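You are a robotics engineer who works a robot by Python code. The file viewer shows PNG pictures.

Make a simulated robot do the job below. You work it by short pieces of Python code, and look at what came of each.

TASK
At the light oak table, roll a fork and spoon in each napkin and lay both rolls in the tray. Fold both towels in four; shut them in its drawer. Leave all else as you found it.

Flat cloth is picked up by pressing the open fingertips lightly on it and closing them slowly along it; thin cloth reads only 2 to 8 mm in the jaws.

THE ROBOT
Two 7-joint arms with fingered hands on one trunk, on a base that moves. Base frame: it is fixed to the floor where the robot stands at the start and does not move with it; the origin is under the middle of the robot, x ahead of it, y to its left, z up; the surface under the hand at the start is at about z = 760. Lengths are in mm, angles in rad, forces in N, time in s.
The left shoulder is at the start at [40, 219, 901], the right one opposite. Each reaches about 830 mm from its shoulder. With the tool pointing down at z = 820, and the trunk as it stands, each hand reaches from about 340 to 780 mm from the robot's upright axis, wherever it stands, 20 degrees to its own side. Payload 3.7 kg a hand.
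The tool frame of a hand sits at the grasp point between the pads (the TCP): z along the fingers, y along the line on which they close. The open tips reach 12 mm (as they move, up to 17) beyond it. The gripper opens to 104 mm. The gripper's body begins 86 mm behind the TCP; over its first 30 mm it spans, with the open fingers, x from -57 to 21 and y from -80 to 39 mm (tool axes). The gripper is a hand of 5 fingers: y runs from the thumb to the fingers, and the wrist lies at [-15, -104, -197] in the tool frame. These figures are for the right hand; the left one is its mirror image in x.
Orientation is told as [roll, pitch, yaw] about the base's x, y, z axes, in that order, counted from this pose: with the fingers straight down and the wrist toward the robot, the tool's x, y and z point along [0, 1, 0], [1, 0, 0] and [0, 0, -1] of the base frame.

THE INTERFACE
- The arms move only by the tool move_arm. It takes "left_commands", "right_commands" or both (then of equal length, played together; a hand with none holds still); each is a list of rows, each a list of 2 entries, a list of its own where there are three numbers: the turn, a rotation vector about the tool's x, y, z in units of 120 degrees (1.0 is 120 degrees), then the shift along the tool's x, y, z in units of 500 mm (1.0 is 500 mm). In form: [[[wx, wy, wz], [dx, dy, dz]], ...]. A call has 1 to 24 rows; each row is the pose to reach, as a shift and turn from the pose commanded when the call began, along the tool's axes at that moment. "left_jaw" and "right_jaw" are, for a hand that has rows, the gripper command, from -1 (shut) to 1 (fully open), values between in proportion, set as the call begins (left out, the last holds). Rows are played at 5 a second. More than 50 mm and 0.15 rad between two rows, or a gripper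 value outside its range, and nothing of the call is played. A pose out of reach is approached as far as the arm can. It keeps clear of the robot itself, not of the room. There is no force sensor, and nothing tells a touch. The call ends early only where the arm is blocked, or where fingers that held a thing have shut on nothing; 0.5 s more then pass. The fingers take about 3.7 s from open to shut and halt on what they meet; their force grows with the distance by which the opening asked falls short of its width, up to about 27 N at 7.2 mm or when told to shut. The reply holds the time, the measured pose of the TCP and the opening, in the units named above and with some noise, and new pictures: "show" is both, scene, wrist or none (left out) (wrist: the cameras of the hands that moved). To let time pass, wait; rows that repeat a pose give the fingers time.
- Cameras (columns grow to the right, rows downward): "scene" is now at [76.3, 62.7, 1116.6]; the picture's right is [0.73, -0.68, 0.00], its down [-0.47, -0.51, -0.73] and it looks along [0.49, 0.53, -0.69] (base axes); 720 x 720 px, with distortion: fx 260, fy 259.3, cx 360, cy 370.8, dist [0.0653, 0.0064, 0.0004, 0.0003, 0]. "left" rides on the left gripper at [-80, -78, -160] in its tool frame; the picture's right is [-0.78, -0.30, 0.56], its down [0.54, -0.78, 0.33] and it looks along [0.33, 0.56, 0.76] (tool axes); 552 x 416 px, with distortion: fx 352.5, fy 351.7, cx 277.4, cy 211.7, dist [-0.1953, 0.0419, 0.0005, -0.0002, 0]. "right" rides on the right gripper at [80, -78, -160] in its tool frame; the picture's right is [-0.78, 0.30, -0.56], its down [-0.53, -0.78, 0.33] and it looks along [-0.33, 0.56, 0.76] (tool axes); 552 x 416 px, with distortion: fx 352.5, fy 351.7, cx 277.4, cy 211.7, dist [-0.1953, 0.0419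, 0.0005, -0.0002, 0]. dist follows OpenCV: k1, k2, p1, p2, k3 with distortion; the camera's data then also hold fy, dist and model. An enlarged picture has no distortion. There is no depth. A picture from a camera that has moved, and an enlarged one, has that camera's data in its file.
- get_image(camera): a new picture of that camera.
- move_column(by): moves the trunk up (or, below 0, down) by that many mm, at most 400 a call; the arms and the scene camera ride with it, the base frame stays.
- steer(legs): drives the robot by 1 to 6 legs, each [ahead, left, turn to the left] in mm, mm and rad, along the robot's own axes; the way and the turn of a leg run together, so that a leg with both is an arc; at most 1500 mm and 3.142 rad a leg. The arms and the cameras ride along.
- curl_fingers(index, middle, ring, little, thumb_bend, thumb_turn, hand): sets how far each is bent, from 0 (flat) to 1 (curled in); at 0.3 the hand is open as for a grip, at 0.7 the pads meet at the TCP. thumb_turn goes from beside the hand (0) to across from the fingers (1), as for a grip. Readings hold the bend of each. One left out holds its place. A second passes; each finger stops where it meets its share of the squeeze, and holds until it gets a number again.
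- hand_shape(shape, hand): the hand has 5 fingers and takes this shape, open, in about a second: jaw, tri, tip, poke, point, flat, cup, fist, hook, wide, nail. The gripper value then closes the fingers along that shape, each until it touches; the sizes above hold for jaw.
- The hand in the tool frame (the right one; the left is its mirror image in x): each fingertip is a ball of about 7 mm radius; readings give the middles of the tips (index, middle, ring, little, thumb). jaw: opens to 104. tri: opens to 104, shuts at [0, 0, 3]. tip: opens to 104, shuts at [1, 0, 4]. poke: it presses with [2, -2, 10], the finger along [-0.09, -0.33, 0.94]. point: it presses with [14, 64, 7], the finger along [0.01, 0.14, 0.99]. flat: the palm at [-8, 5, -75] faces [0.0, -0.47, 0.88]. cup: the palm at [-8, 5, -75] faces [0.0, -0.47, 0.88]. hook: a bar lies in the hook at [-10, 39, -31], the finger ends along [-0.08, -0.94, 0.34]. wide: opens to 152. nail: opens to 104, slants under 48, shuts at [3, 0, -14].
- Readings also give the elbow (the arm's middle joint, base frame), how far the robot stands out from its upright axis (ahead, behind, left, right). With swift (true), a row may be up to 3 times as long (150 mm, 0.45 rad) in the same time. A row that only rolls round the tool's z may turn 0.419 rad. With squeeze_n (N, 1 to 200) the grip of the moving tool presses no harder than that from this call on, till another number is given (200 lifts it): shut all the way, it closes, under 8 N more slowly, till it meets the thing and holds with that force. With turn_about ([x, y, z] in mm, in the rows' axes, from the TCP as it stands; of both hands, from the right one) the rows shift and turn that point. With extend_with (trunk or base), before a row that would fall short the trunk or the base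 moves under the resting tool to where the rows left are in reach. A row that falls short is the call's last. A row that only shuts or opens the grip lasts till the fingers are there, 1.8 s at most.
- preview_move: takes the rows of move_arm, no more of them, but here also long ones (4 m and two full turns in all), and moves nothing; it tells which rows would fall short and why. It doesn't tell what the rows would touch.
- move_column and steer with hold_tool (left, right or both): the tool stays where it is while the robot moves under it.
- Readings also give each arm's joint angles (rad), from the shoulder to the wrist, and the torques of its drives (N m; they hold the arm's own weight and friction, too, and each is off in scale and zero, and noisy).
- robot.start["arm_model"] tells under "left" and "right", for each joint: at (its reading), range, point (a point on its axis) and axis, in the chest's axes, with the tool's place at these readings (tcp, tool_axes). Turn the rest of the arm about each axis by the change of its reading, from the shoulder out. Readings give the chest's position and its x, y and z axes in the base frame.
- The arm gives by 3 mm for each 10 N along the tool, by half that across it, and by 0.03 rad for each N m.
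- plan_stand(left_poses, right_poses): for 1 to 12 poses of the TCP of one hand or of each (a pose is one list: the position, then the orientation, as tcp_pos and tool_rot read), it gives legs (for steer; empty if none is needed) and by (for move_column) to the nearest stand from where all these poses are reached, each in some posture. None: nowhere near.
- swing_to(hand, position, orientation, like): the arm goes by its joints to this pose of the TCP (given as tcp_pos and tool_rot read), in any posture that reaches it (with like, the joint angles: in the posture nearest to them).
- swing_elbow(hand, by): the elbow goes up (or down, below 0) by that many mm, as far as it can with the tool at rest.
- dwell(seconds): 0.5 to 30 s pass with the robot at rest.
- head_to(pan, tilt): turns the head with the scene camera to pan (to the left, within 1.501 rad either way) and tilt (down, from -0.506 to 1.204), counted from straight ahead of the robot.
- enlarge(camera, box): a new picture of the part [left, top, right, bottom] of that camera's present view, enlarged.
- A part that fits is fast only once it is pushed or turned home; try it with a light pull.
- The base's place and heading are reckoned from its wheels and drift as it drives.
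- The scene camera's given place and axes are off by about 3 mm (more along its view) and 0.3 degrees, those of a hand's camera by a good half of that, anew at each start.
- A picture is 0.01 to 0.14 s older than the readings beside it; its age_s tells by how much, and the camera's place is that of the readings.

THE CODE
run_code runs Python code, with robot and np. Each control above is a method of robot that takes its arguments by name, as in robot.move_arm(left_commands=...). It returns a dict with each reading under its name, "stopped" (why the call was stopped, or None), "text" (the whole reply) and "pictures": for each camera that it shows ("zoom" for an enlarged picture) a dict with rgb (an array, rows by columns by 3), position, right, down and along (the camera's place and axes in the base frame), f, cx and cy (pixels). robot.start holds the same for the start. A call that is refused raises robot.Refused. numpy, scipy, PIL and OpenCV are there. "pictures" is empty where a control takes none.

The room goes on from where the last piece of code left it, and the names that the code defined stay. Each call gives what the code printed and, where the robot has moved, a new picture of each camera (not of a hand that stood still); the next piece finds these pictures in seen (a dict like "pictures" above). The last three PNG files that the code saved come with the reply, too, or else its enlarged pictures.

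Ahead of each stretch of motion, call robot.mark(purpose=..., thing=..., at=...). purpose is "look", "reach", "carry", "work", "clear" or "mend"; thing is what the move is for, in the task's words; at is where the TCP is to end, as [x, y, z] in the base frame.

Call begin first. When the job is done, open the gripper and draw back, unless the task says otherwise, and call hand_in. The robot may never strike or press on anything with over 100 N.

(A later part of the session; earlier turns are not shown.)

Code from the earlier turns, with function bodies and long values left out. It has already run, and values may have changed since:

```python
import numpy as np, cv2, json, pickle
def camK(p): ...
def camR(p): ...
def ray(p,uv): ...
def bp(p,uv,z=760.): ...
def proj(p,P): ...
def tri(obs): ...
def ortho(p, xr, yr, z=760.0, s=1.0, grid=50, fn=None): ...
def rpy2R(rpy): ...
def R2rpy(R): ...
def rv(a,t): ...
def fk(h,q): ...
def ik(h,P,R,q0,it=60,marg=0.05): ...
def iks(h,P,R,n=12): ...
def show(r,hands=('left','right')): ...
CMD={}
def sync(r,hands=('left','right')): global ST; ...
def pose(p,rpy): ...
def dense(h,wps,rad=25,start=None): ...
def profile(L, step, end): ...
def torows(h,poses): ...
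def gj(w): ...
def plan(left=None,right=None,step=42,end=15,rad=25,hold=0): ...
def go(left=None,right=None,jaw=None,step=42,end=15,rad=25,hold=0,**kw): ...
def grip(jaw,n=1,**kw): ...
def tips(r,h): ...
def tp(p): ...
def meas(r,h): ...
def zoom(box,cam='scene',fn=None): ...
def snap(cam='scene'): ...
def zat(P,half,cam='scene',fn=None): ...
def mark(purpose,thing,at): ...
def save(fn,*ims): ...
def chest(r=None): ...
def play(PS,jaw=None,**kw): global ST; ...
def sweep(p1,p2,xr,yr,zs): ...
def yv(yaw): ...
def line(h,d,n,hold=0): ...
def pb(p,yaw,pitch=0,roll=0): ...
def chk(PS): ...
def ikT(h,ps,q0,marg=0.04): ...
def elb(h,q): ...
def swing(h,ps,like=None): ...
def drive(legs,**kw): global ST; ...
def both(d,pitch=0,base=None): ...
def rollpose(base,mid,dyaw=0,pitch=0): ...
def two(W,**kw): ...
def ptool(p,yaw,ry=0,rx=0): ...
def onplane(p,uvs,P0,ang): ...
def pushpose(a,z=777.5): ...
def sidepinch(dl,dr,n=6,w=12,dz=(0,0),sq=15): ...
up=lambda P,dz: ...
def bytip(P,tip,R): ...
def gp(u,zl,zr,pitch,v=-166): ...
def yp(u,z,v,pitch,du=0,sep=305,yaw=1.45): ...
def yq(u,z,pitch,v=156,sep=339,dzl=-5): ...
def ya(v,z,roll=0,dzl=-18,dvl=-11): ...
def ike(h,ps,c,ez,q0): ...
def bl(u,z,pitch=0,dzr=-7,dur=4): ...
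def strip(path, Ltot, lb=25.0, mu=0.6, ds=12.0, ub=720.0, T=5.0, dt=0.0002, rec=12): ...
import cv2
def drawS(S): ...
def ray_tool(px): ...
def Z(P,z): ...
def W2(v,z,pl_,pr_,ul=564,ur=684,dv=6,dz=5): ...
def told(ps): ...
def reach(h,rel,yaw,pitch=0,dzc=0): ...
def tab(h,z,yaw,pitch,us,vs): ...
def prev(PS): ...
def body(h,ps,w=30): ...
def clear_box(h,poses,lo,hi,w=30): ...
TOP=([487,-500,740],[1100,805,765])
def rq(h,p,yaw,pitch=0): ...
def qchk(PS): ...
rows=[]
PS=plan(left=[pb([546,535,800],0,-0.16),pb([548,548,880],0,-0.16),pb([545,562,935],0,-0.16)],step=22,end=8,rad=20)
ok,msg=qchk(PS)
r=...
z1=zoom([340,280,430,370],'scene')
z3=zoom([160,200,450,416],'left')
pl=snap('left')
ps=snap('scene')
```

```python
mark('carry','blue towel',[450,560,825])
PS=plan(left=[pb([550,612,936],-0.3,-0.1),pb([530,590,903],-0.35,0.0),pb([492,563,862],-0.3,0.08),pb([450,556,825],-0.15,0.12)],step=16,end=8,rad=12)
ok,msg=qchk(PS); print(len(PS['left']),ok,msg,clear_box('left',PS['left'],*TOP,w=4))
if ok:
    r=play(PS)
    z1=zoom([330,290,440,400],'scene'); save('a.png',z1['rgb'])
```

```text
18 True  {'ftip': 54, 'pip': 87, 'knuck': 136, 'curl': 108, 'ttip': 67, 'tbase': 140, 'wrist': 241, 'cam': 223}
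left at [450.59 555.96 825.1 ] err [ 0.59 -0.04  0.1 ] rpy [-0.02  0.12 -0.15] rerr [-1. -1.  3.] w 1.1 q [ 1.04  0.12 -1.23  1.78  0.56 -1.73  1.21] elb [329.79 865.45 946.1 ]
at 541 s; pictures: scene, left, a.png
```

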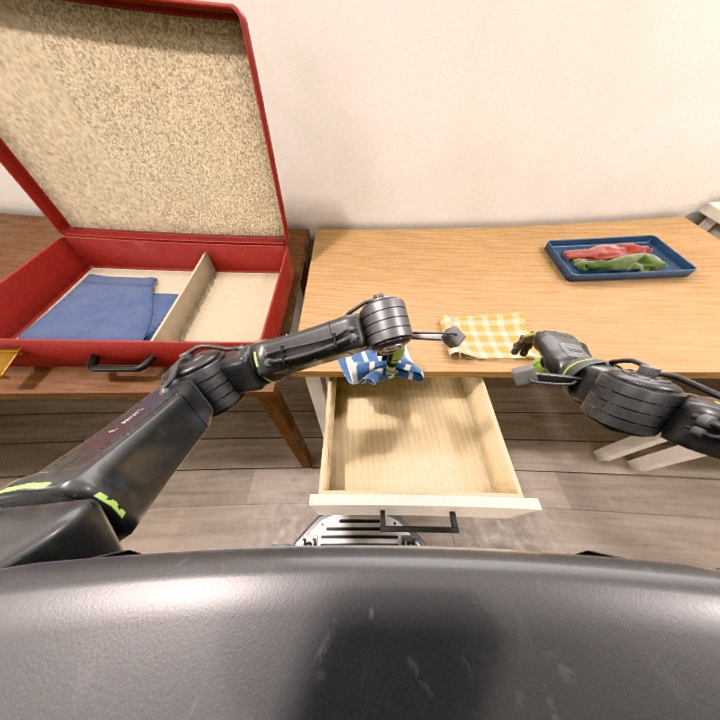

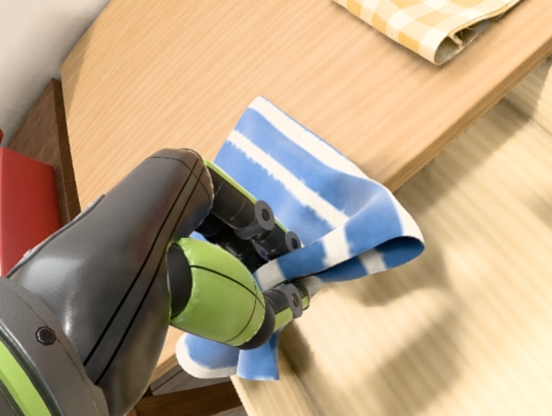

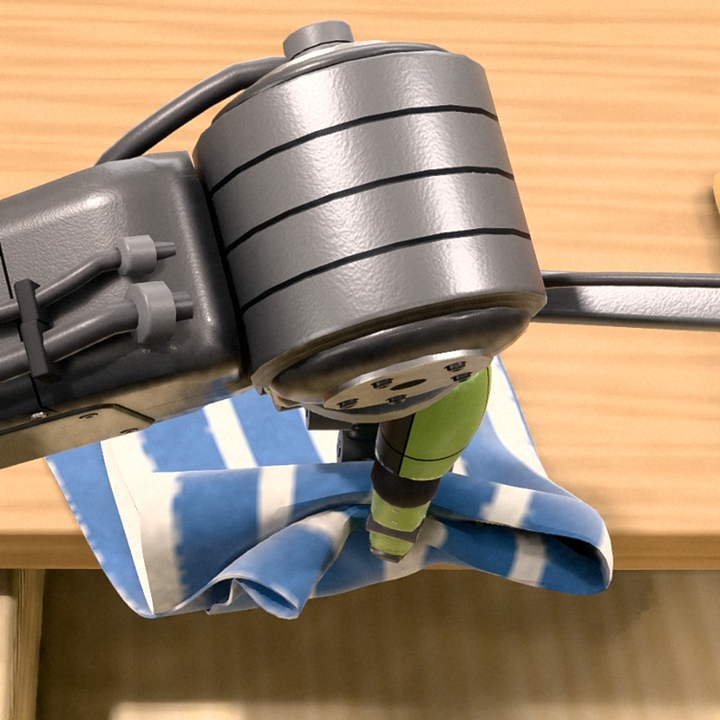

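```python
FW=([213,297,590],[223,713,715]); FP=([195,285,590],[213,725,736]); LW=([213,701,590],[700,713,715]); RW=([213,297,590],[700,309,715])
PS=plan(left=[pb([400,560,770],-0.05,0.15),pb([345,563,715],0,0.2),pb([305,564,678],0,0.22),pb([293,564,650],0,0.25)],step=18,end=8,rad=20)
ok,msg=qchk(PS); print(len(PS['left']),ok,msg)
cl=[clear_box('left',PS['left'],*B,w=4) for B in (TOP,FW,FP,LW)]; print(cl)
if ok and min(min(c.values()) for c in cl)>5:
    mark('carry','blue towel',[293,564,650])
    r=play(PS)
    z1=zoom([315,360,465,500],'scene'); save('a.png',z1['rgb'])
```

```text
15 True 
[{'ftip': 50, 'pip': 52, 'knuck': 73, 'curl': 70, 'ttip': 66, 'tbase': 133, 'wrist': 212, 'cam': 192}, {'ftip': 71, 'pip': 104, 'knuck': 120, 'curl': 69, 'ttip': 54, 'tbase': 23, 'wrist': 103, 'cam': 84}, {'ftip': 81, 'pip': 114, 'knuck': 129, 'curl': 79, 'ttip': 64, 'tbase': 30, 'wrist': 84, 'cam': 69}, {'ftip': 121, 'pip': 118, 'knuck': 80, 'curl': 81, 'ttip': 130, 'tbase': 121, 'wrist': 145, 'cam': 213}]
left at [293.31 563.58 649.8 ] err [ 0.31 -0.42 -0.2 ] rpy [ 0.    0.24 -0.  ] rerr [ 2. -6. -2.] w 1.1 q [ 0.65  0.15 -1.55  1.85  0.25 -1.7   1.58] elb [245.25 873.22 850.2 ]
at 545 s; pictures: scene, left, a.png
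```

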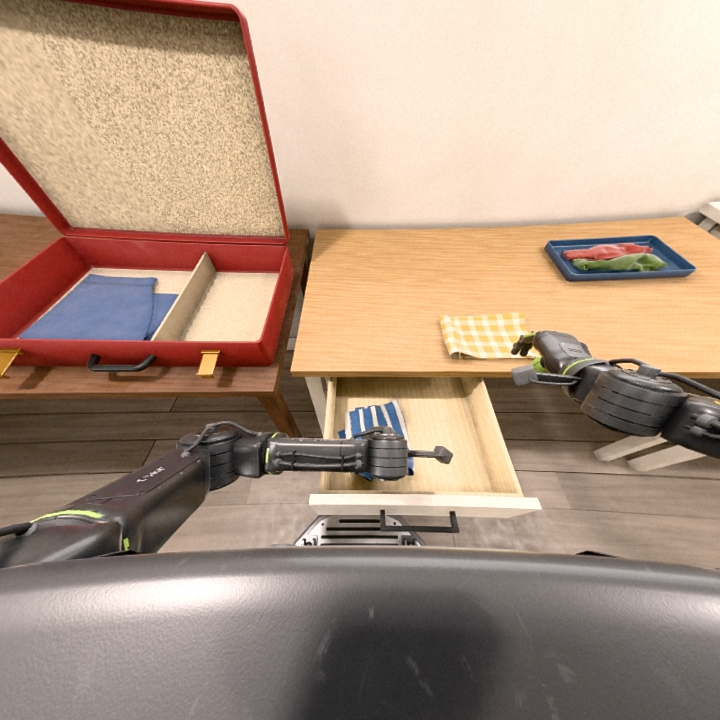

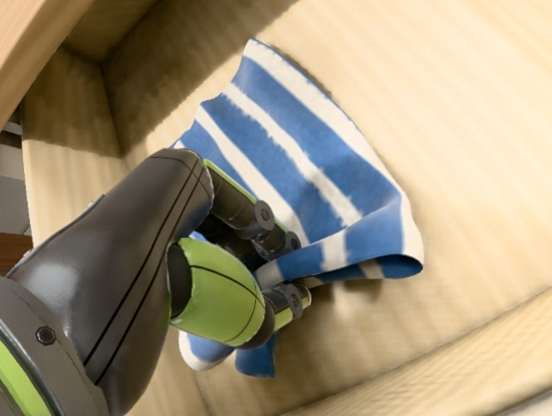

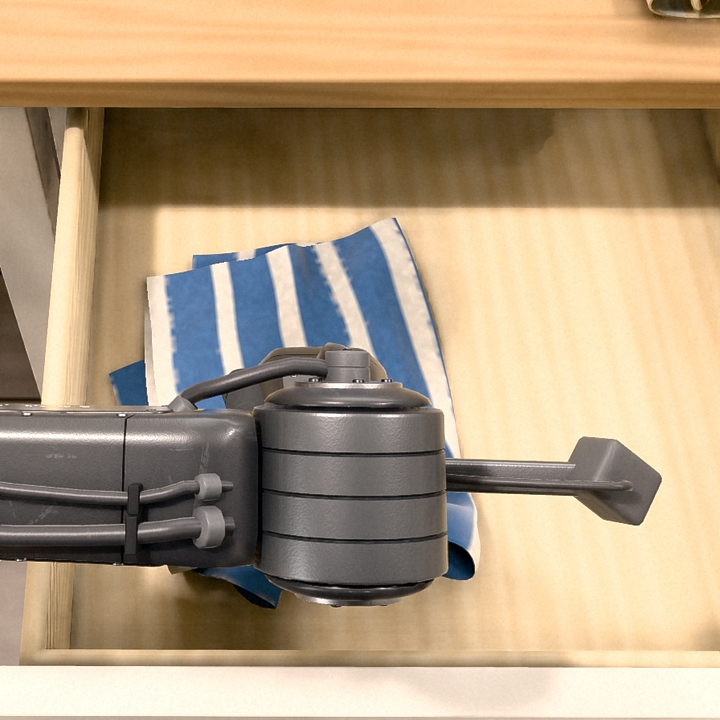

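```python
PS=plan(left=[pb([290,564,624],0,0.22)],step=10,end=6)
mark('carry','blue towel',[290,564,624])
r=play(PS)
mark('clear','blue towel',[380,700,800])
rows=[pb([290+14*t,564,624+12*t],0,0.22) for t in np.linspace(0,1,9)[1:]]
print([min(clear_box('left',rows[-1:],*B,w=56).values()) for B in (FW,FP,LW)])
r=play({'left':rows},jaw={'left':56})
PS=plan(left=[pb([310,564,680],0,0.2),pb([350,610,760],-0.1,0.1),pb([390,720,800],-0.2,0.0)],step=35,end=15,rad=25)
ok,msg=qchk(PS); cl=[min(clear_box('left',PS['left'],*B,w=56).values()) for B in (TOP,FW,FP,LW)]; print(ok,msg,cl)
if ok and min(cl)>5:
    r=play(PS)
    ps=snap('scene'); o=ortho(ps,(220,540),(420,730),z=618,s=3,grid=20); z1=zoom([320,380,440,500],'scene'); save('o.png',o); save('a.png',z1['rgb'])
```

```text
left at [290.9  562.91 624.  ] err [ 0.9  -1.09  0.  ] rpy [-0.    0.22 -0.  ] rerr [-0. -2. -0.] w 1.1 q [ 0.61  0.15 -1.59  1.79  0.18 -1.63  1.6 ] elb [235.08 872.73 842.9 ]
[29, 39, 78]
left at [304.45 563.03 636.  ] err [ 0.45 -0.97  0.  ] rpy [-0.    0.22 -0.  ] rerr [-2. -4.  0.] w 56.0 q [ 0.64  0.15 -1.56  1.8   0.21 -1.64  1.57] elb [242.38 873.63 847.  ]
True  [61, 33, 40, 61]
left at [390.46 719.05 800.  ] err [ 0.46 -0.95  0.  ] rpy [ 0.  -0.  -0.2] rerr [ 2. -2.  1.] w 56.0 q [ 0.91  0.73 -1.31  2.35  0.46 -1.57  1.24] elb [ 252.91 1042.91  952.1 ]
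at 550 s; pictures: scene, left, o.png, a.png
```

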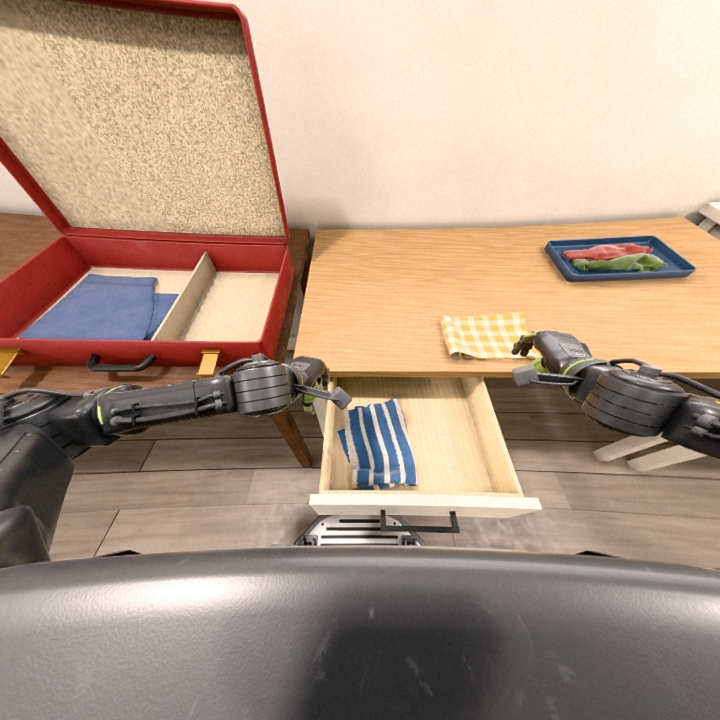

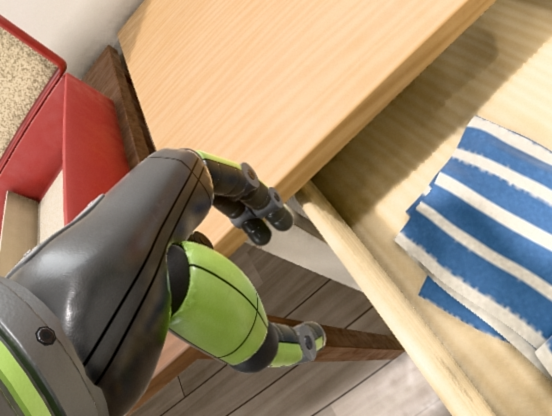

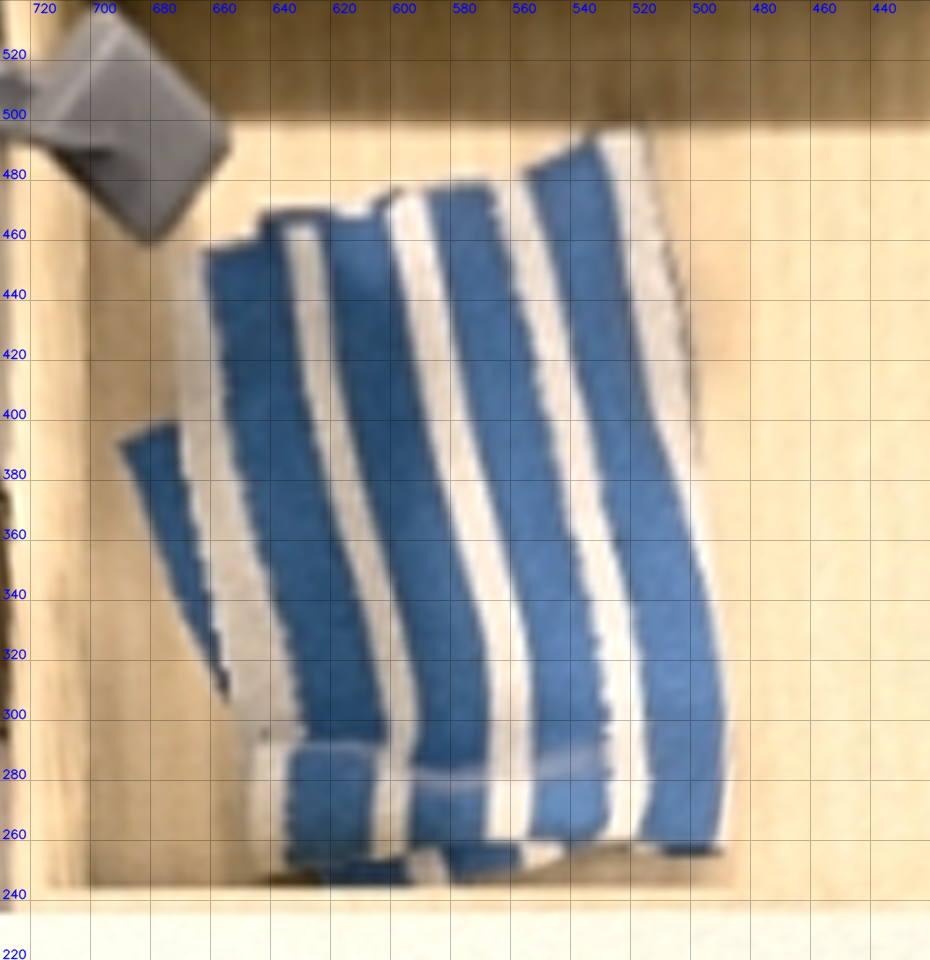

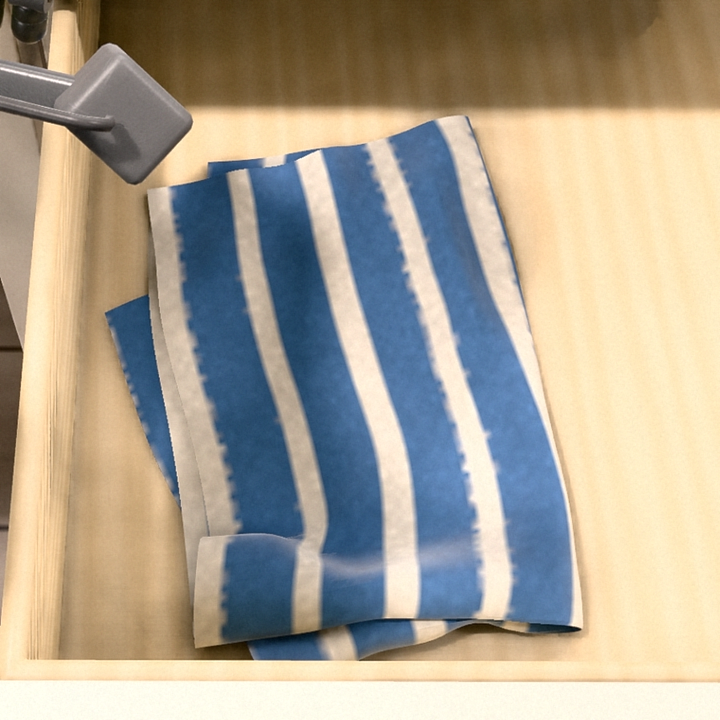

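```python
z3=zoom([370,180,510,340],'left'); save('b.png',z3['rgb'])
pl=snap('left'); ps=snap('scene')
print(bp(pl,(419,294),606),bp(pl,(396,240),609),bp(pl,(406,211),607))
print(tri([(z1,(105,313)),(pl,(419,294))]), tri([(z1,(148,189)),(pl,(396,240))]))
ol=ortho(pl,(340,500),(600,720),z=607,s=5,grid=20); save('a.png',ol)
```

```text
[385.46 685.57 606.  ] [443.37 667.74 609.  ] [461.26 639.31 607.  ]
(array([369.76, 682.42, 669.15]), [2.1596482623481617, 2.1596482623477313]) (array([375.58, 661.78, 773.13]), [0.3943481360355286, 0.3943481360353441])
at 550 s; pictures: b.png, a.png
```

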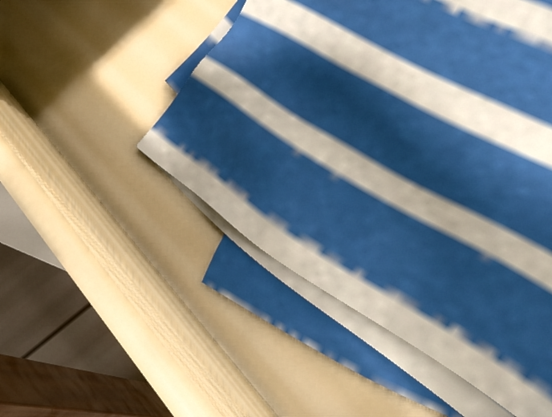

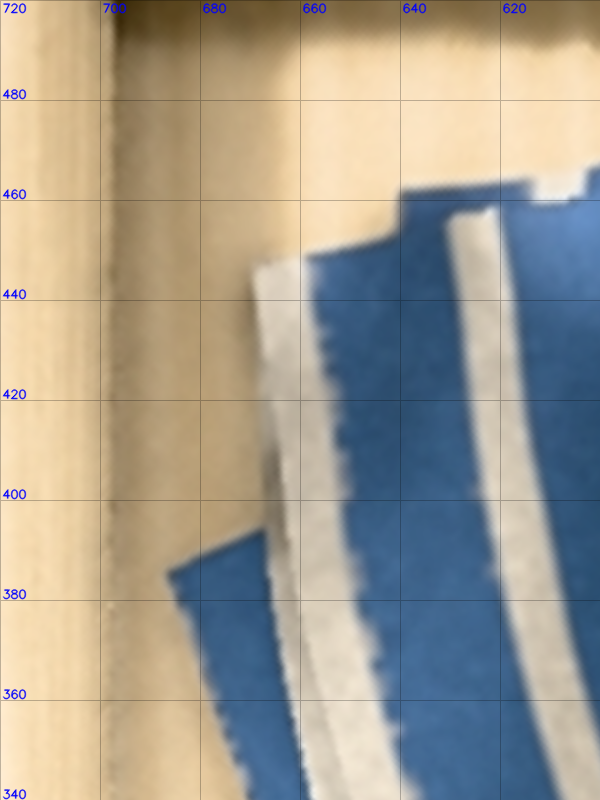

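```python
def two_tip(T,F,lean):
    T=np.array(T,float); F=np.array(F,float); D=np.linalg.norm(F-T); w=np.sqrt(D**2-81-1.2)-14.2
    t=np.array([0,-(w/2+8),2.5]); f=np.array([-9,w/2+6.2,3.6])
    def frame(a,b):
        a=a/np.linalg.norm(a); b=b-a*(a@b); b/=np.linalg.norm(b); return np.c_[a,b,np.cross(a,b)]
    dw=(F-T)/D; left=np.cross([0,0,1.],dw); left/=np.linalg.norm(left)
    R=frame(dw,-np.cos(lean)*np.array([0,0,1.])+np.sin(lean)*left)@frame(f-t,np.array([0,0,1.])).T
    return (T-R@t,R),w
T0=np.array([380,676,613.2]); F0=np.array([440,650,614.7]); T1=np.array([417,660,613.4])
LWl=([213,697,585],[700,709,707]); TOPl=([485,-500,732],[1100,805,757])
for lean in (0.35,0.5):
    a,w=two_tip(T0,F0,lean); b,w1=two_tip(T1,F0,lean)
    print(lean,a[0],w,w1,a[1][:,2].round(2)); print(clear_box('left',[a],*LWl,w=w),clear_box('left',[b],*LWl,w=w1)); print(clear_box('left',[a,b],*TOPl,w=w))
    PS=plan(left=[(a[0]+[-15,-15,130],a[1]),(a[0]+[0,-3,40],a[1]),a,b],step=40,end=20); print(qchk(PS))
```

```text
0.35 [411.4  665.94 618.39] 50.576924903857545 9.21986336424703 [ 0.17  0.3  -0.94]
{'ftip': 24, 'pip': 42, 'knuck': 22, 'curl': 5, 'ttip': 14, 'tbase': 20, 'wrist': 54, 'cam': 103} {'ftip': 23, 'pip': 34, 'knuck': 19, 'curl': 4, 'ttip': 30, 'tbase': 37, 'wrist': 56, 'cam': 126}
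{'ftip': 104, 'pip': 50, 'knuck': 25, 'curl': 49, 'ttip': 144, 'tbase': 114, 'wrist': 153, 'cam': 138}
(True, '')
0.5 [411.12 665.3  618.83] 50.576924903857545 9.21986336424703 [ 0.22  0.43 -0.88]
{'ftip': 25, 'pip': 49, 'knuck': 36, 'curl': 16, 'ttip': 14, 'tbase': 29, 'wrist': 59, 'cam': 116} {'ftip': 24, 'pip': 42, 'knuck': 33, 'curl': 15, 'ttip': 30, 'tbase': 46, 'wrist': 64, 'cam': 139}
{'ftip': 101, 'pip': 49, 'knuck': 32, 'curl': 50, 'ttip': 144, 'tbase': 121, 'wrist': 161, 'cam': 146}
(True, '')
at 550 s; pictures: scene
```

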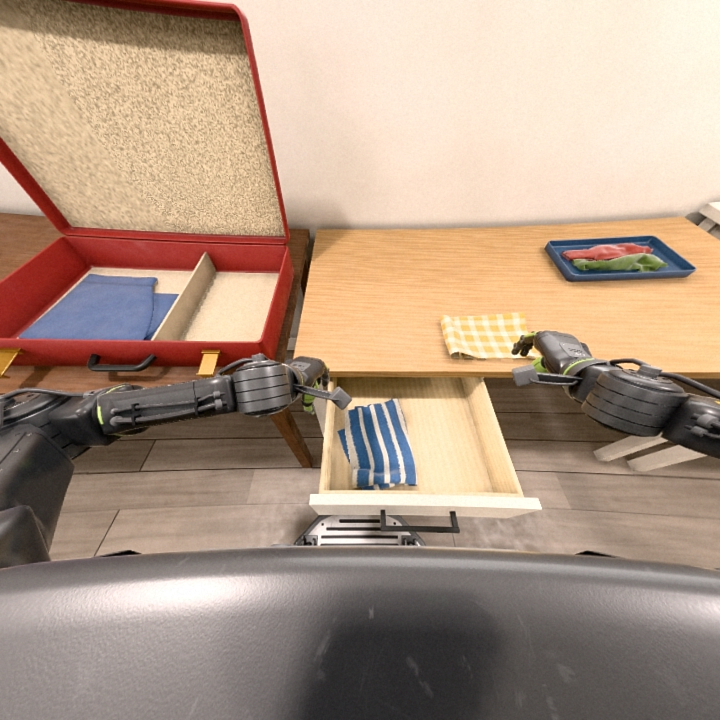

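```python
a,w=two_tip(T0,F0,0.5)
PS=plan(left=[(a[0]+[-25,-12,150],a[1]),(a[0]+[-5,-4,60],a[1]),(a[0]+[0,0,10],a[1])],step=30,end=6,rad=20)
ok,msg=qchk(PS); cl=[min(clear_box('left',PS['left'],*B,w=52).values()) for B in (TOPl,LWl)]; print(ok,msg,cl)
if ok and min(cl)>8:
    mark('mend','blue towel',a[0])
    r=play(PS,jaw={'left':w}); print(tips(r,'left'))
    pl=snap('left'); im=pl['rgb'].copy(); t=tips(r,'left')
    for P in (t[0],t[4]):
        q=np.ravel(proj(pl,np.array([P[0],P[1],606.]))); cv2.circle(im,(int(round(q[0])),int(round(q[1]))),2,(255,0,0),-1)
    save('a.png',cv2.resize(im[150:400,170:430],None,fx=3,fy=3))
```

```text
True  [22, 14]
left at [411.69 664.76 628.5 ] err [ 0.57 -0.55 -0.33] rpy [ 0.49 -0.1  -0.29] rerr [-2. -1.  1.] w 49.8 q [ 0.82  0.25 -1.82  1.7  -0.07 -1.63  1.3 ] elb [278.93 905.13 886.1 ]
[[441.39 650.73 624.55]
 [445.87 664.17 632.3 ]
 [397.31 665.75 686.49]
 [397.06 673.77 698.39]
 [380.53 676.38 621.91]]
at 553 s; pictures: scene, left, a.png
```

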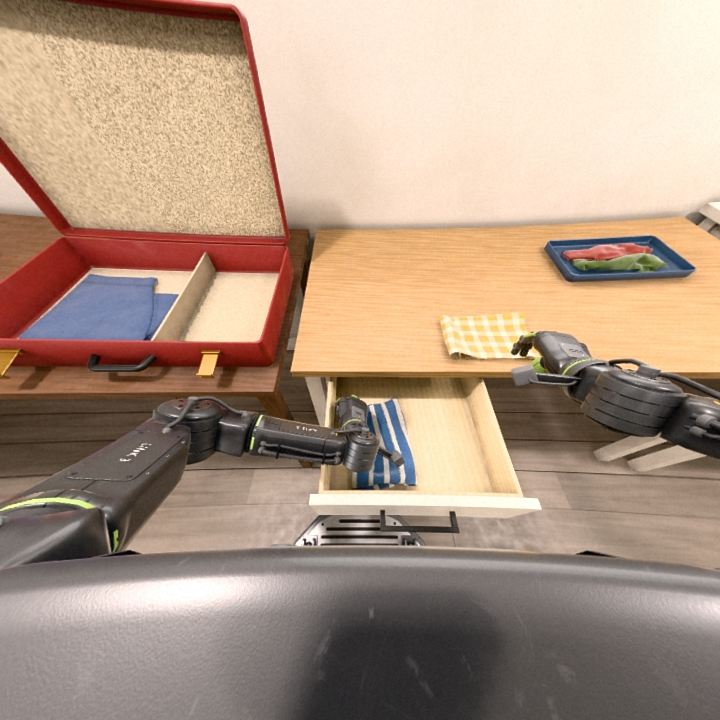

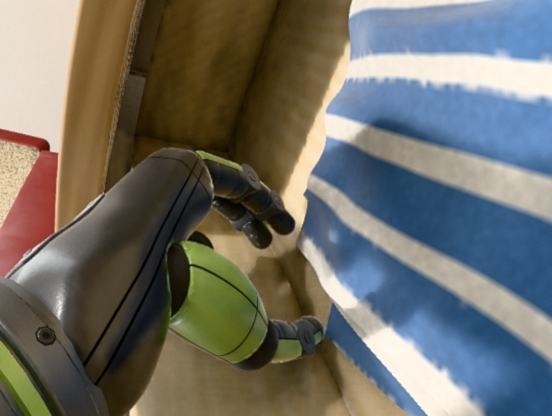

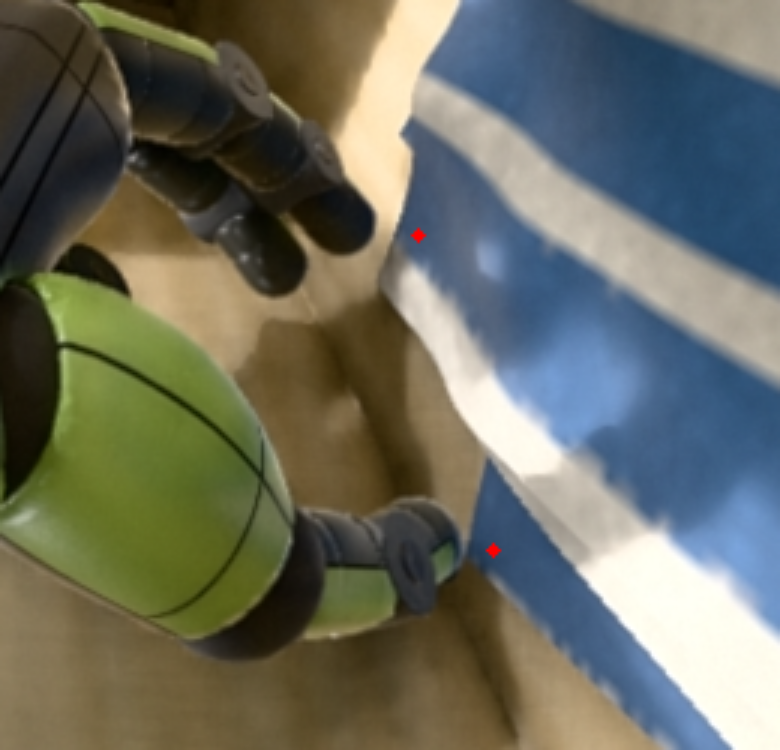

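```python
off=np.array([-1.5,-0.5,-2.5])
a,w=two_tip(T0+[0,0,0.5],F0,0.5)
PS=plan(left=[(a[0]+off,a[1])],step=5,end=3)
r=play(PS); print(tips(r,'left')[[0,4]]); print(r['left_joint torques'])
z3=zoom([240,190,400,380],'left'); save('a.png',z3['rgb'])
```

```text
left at [410.32 662.93 617.2 ] err [ 0.67 -1.86  0.62] rpy [ 0.49 -0.1  -0.29] rerr [-2.  1.  2.] w 49.8 q [ 0.81  0.24 -1.82  1.66 -0.07 -1.6   1.31] elb [275.38 901.39 882.  ]
[[440.   648.94 612.96]
 [379.09 674.54 610.91]]
[6.69, -1.25, 3.41, 3.68, -0.58, -0.42, 0.11]
at 554 s; pictures: scene, left, a.png
```

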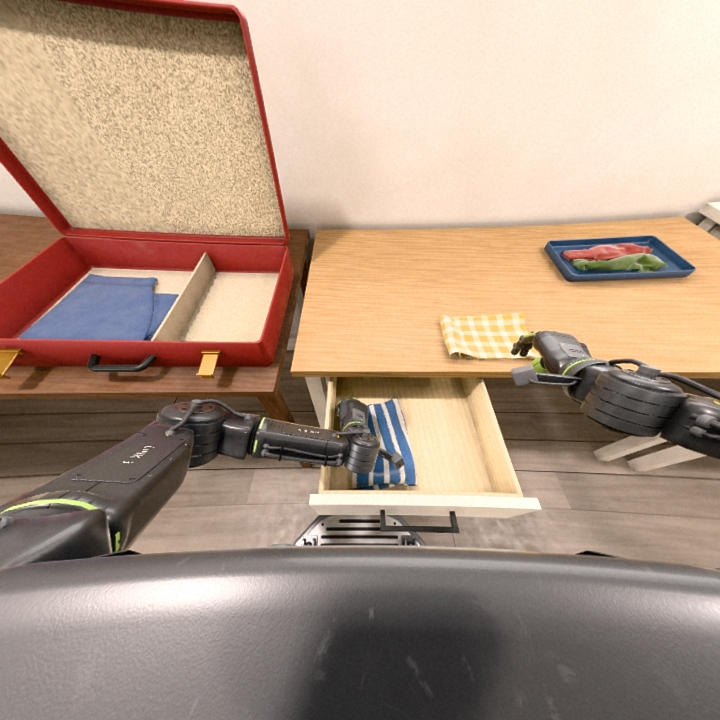

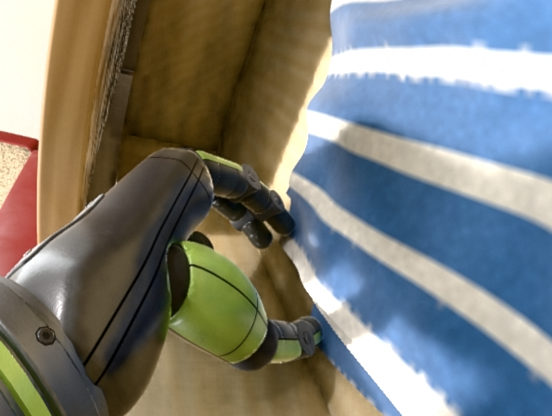

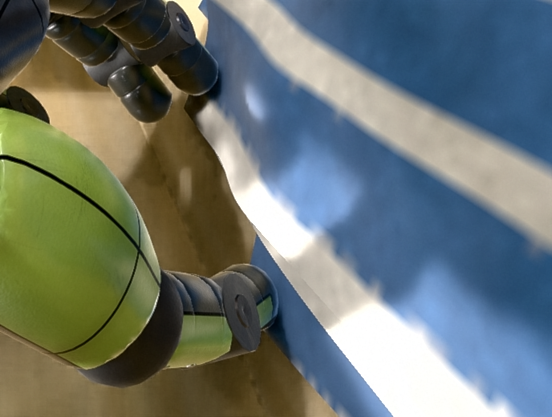

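```python
off=np.array([-1.5,0.5,-4.7])
r=play({'left':[(a[0]+off,a[1])]}); print(tips(r,'left')[[0,4]])
dirv=(F0-T0)/np.linalg.norm(F0-T0); rows=[]
for k in range(1,9):
    s=min(5.3*k,37); T=T0+dirv*s; T[2]=613.7
    b,wb=two_tip(T,F0,0.5); rows.append((b[0]+off,b[1]))
print(wb)
r=play({'left':rows},jaw={'left':max(wb,13)},squeeze_n=10); print(tips(r,'left')[[0,4]])
z3=zoom([220,170,420,400],'left'); save('a.png',z3['rgb'])
```

```text
left at [410.28 662.63 616.7 ] err [ 0.63 -3.16  2.32] rpy [ 0.49 -0.09 -0.29] rerr [-3.  3.  1.] w 50.4 q [ 0.8   0.24 -1.82  1.66 -0.07 -1.6   1.31] elb [275.38 901.39 882.  ]
[[439.94 648.61 612.4 ]
 [379.75 674.87 611.62]]
12.733416806584923
left at [426.86 657.77 615.5 ] err [ 1.17 -1.05  1.19] rpy [ 0.46 -0.22 -0.14] rerr [ 2.  1. -1.] w 9.8 q [ 0.77  0.17 -1.8   1.55 -0.15 -1.66  1.45] elb [269.81 881.98 872.  ]
[[434.4  650.82 611.66]
 [418.68 659.91 612.76]]
at 557 s; pictures: scene, left, a.png
```

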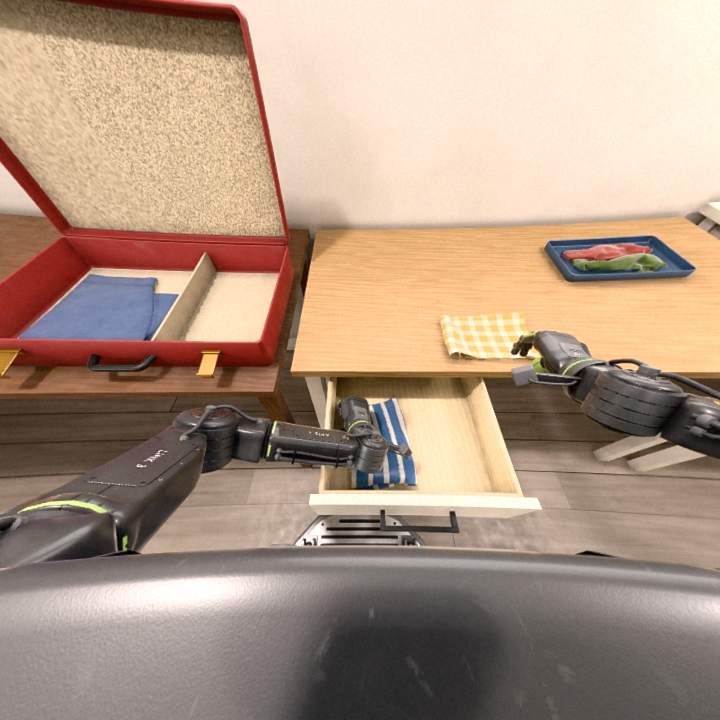

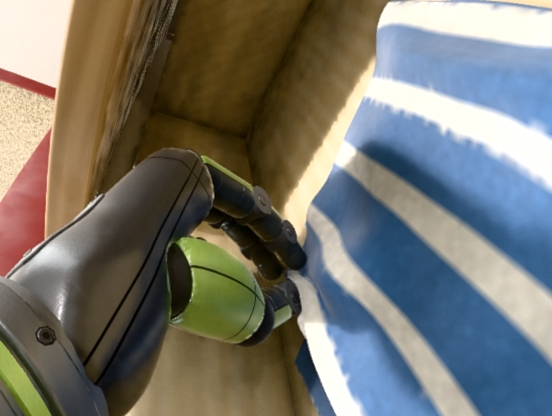

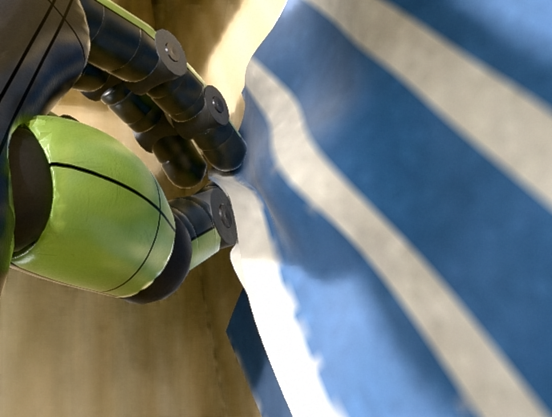

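```python
print('corner',bp(z3,(227,332),606))
a,w=two_tip(T0,F0,0.5)
rows=[]
for k in range(1,8):
    t=k/7; T=T0+dirv*37*(1-t); T[2]=613.7
    b,wb=two_tip(T,F0,0.5); rows.append((b[0]+off+np.array([0,2*t,min(8*k,22)]),b[1]))
r=play({'left':rows},jaw={'left':w}); print(tips(r,'left')[[0,4]])
pl=snap('left'); ol=ortho(pl,(320,500),(580,720),z=606,s=4,grid=20); z3=zoom([240,170,440,416],'left'); save('a.png',z3['rgb']); save('o.png',ol)
```

```text
corner [388.06 681.8  606.  ]
left at [410.21 667.19 636.1 ] err [ 0.56 -0.6  -0.28] rpy [ 0.49 -0.1  -0.3 ] rerr [-2.  1. -1.] w 49.3 q [ 0.83  0.26 -1.8   1.73 -0.06 -1.64  1.28] elb [279.59 909.79 887.9 ]
[[439.33 652.17 631.05]
 [379.08 678.4  629.81]]
at 559 s; pictures: scene, left, a.png, o.png
```

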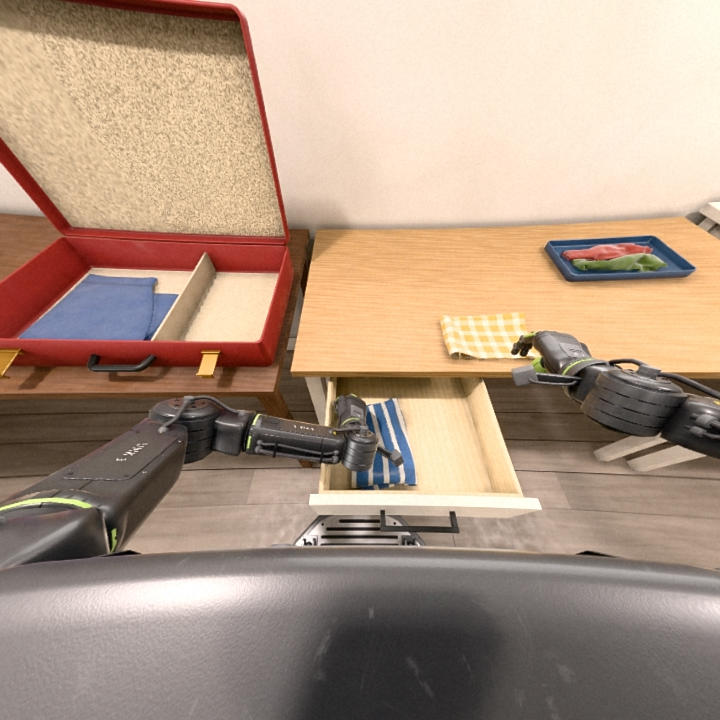

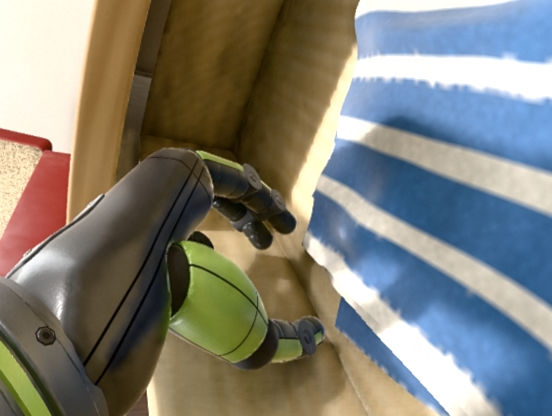

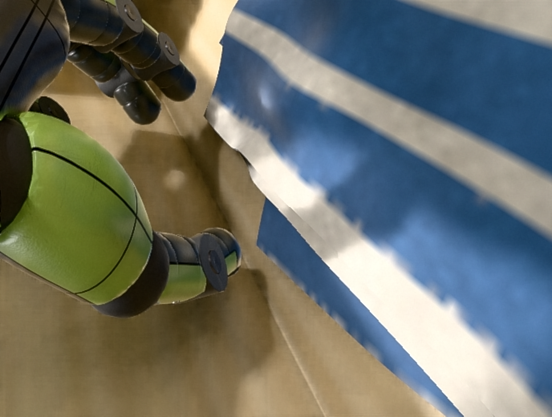

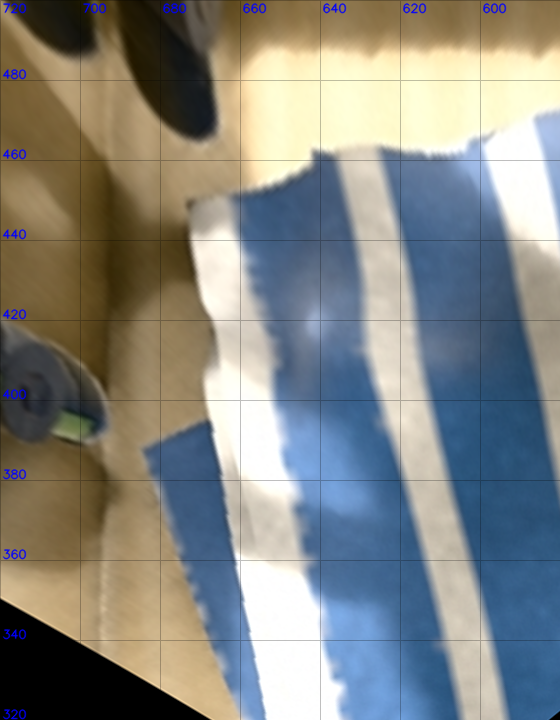

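```python
T0=np.array([372,672.5,610.2]); F0=np.array([441,649,614.7])
a,w=two_tip(T0,F0,0.45); print(w, min(clear_box('left',[a],*LWl,w=w).values()))
off=np.array([0,1,-3.5])
rows=[(a[0]+[0,1,z],a[1]) for z in (12,6,1,-2,-3.5)]
mark('mend','blue towel',a[0])
r=play({'left':rows},jaw={'left':w}); print(tips(r,'left')[[0,4]], r['left_fingertips'], r['left_joint torques'])
z3=zoom([240,190,400,380],'left'); save('a.png',z3['rgb'])
```

```text
58.26585402794892 12
left at [408.25 661.1  617.6 ] err [ 0.85 -3.29  3.9 ] rpy [ 0.44 -0.13 -0.22] rerr [-2.  1.  2.] w 57.1 q [ 0.79  0.24 -1.8   1.67 -0.09 -1.62  1.38] elb [271.7  901.81 877.  ]
[[442.66 646.3  615.08]
 [374.   672.47 611.44]] [[-9.3, 36.2, 3.6], [8.9, 36.2, 3.9], [25.5, -6.8, -54.1], [36.4, -8.1, -60.7], [2.6, -36.4, 2.9]] [5.32, 1.02, 2.37, 3.16, 0.0, -0.23, 0.18]
at 560 s; pictures: scene, left, a.png
```

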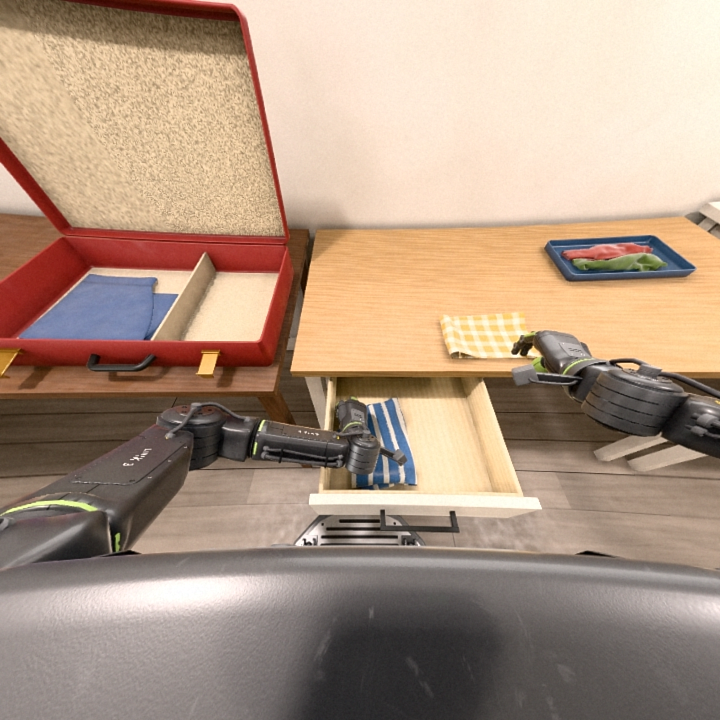

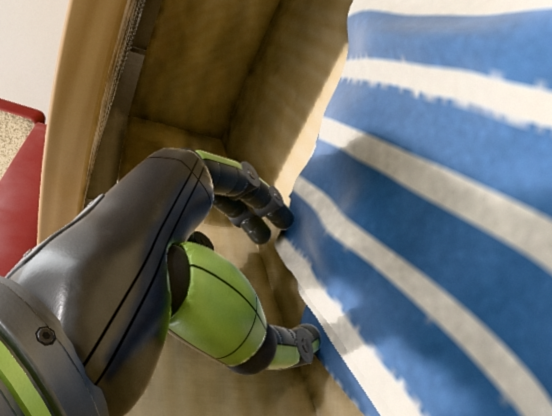

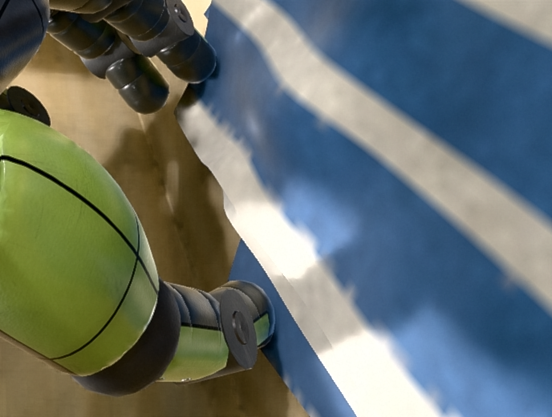

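```python
F1=np.array([441,649,612.3]); dirv=np.array([np.cos(-0.36),np.sin(-0.36),0]); rows=[]
for k in range(1,6):
    s=min(5.3*k,22); b,wb=two_tip(T0+dirv*s,F1,0.45); rows.append((b[0]+off+[0,0,0.5],b[1]))
r=play({'left':rows},jaw={'left':wb+2},squeeze_n=12); print(wb,tips(r,'left')[[0,4]], r['left_fingertips'])
pl=snap('left'); ol=ortho(pl,(320,500),(580,720),z=605,s=4,grid=20); z3=zoom([240,190,400,380],'left'); save('a.png',z3['rgb']); save('o.png',ol)
```

```text
left at [419.42 658.72 615.5 ] err [ 1.92 -1.88  2.51] rpy [ 0.43 -0.14 -0.16] rerr [-6. -2.  1.] w 27.7 q [ 0.78  0.21 -1.77  1.61 -0.08 -1.63  1.4 ] elb [271.25 892.88 874.  ]
35.93806623821213 [[433.79 650.5  611.56]
 [403.21 661.37 612.42]] [[-7.8, 14.8, 3.1], [8.8, 17.3, 1.9], [25.0, -7.0, -60.7], [36.4, -7.3, -66.8], [-0.3, -16.7, 0.7]]
at 562 s; pictures: scene, left, a.png, o.png
```

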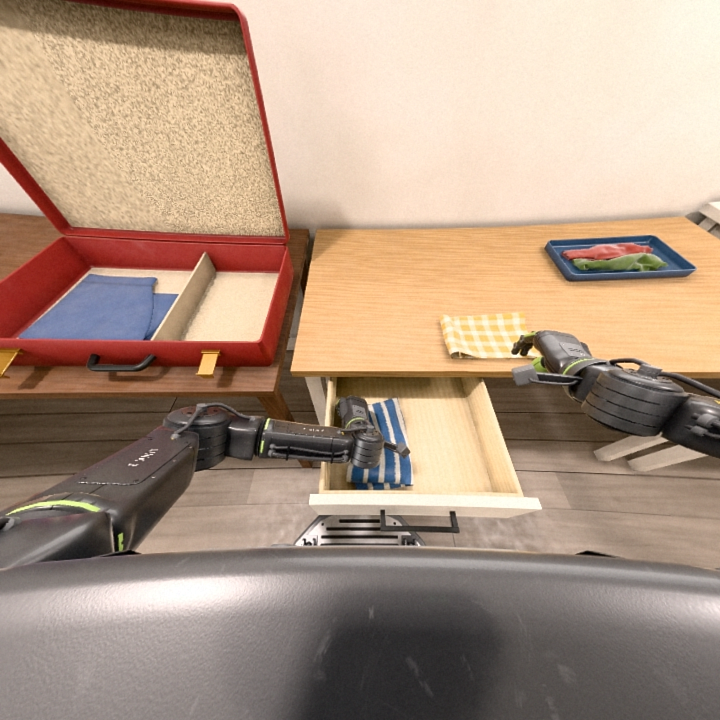

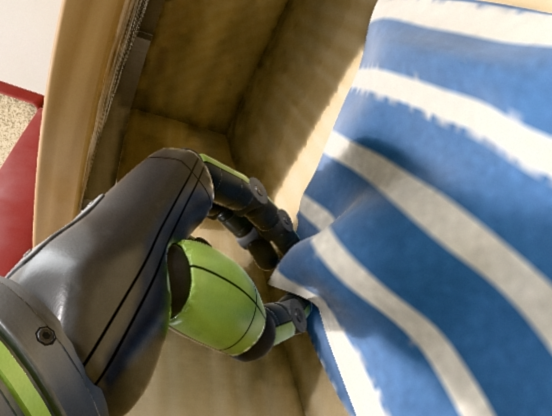

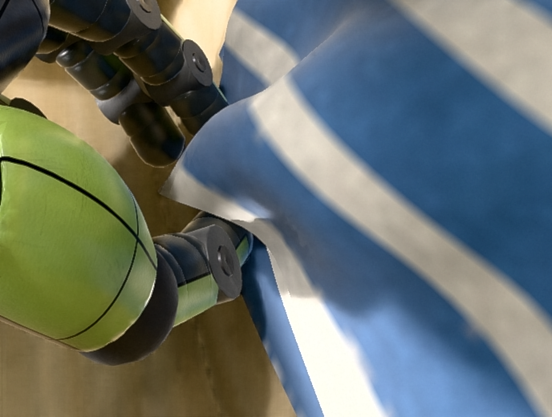

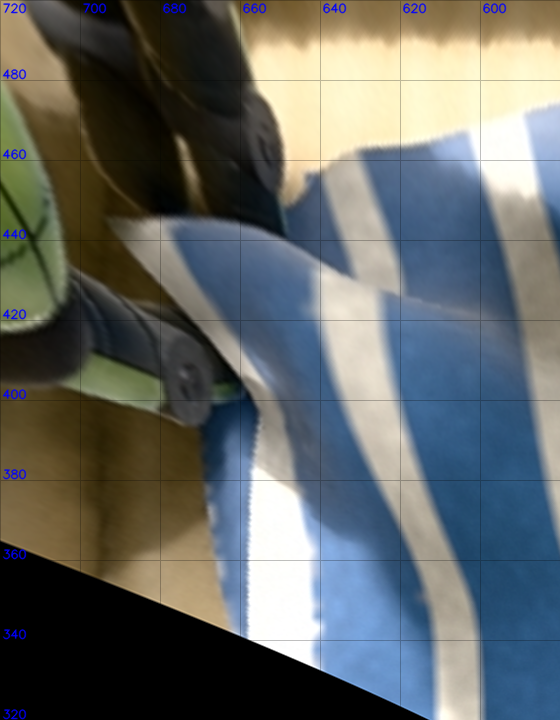

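```python
p_,R_=CMD['left']
PS=plan(left=[(p_+[-2,9,14],R_),(p_+[-12,8,60],R_),(p_+[-35,0,150],R_),pb([380,740,820],-0.2,0.0)],step=30,end=12,rad=10)
ok,msg=qchk(PS); cl=[min(clear_box('left',PS['left'],*B,w=36).values()) for B in (TOPl,LWl)]; print(ok,msg,cl)
if ok and min(cl)>5:
    mark('clear','blue towel',[380,740,820])
    r=play(PS,jaw={'left':36})
    ps=snap('scene'); o=ortho(ps,(220,540),(420,730),z=618,s=3,grid=20); z1=zoom([320,380,440,500],'scene'); z3=zoom([350,100,552,380],'left'); save('o.png',o); save('a.png',z1['rgb']); save('b.png',z3['rgb'])
```

```text
True  [29, 7]
left at [380.99 739.27 819.3 ] err [ 0.99 -0.73 -0.7 ] rpy [ 0.   0.  -0.2] rerr [-0.  0. -1.] w 35.6 q [ 1.23  0.84 -1.58  2.43  0.58 -1.46  1.42] elb [ 266.59 1068.35 1025.  ]
at 565 s; pictures: scene, left, o.png, a.png, b.png
```

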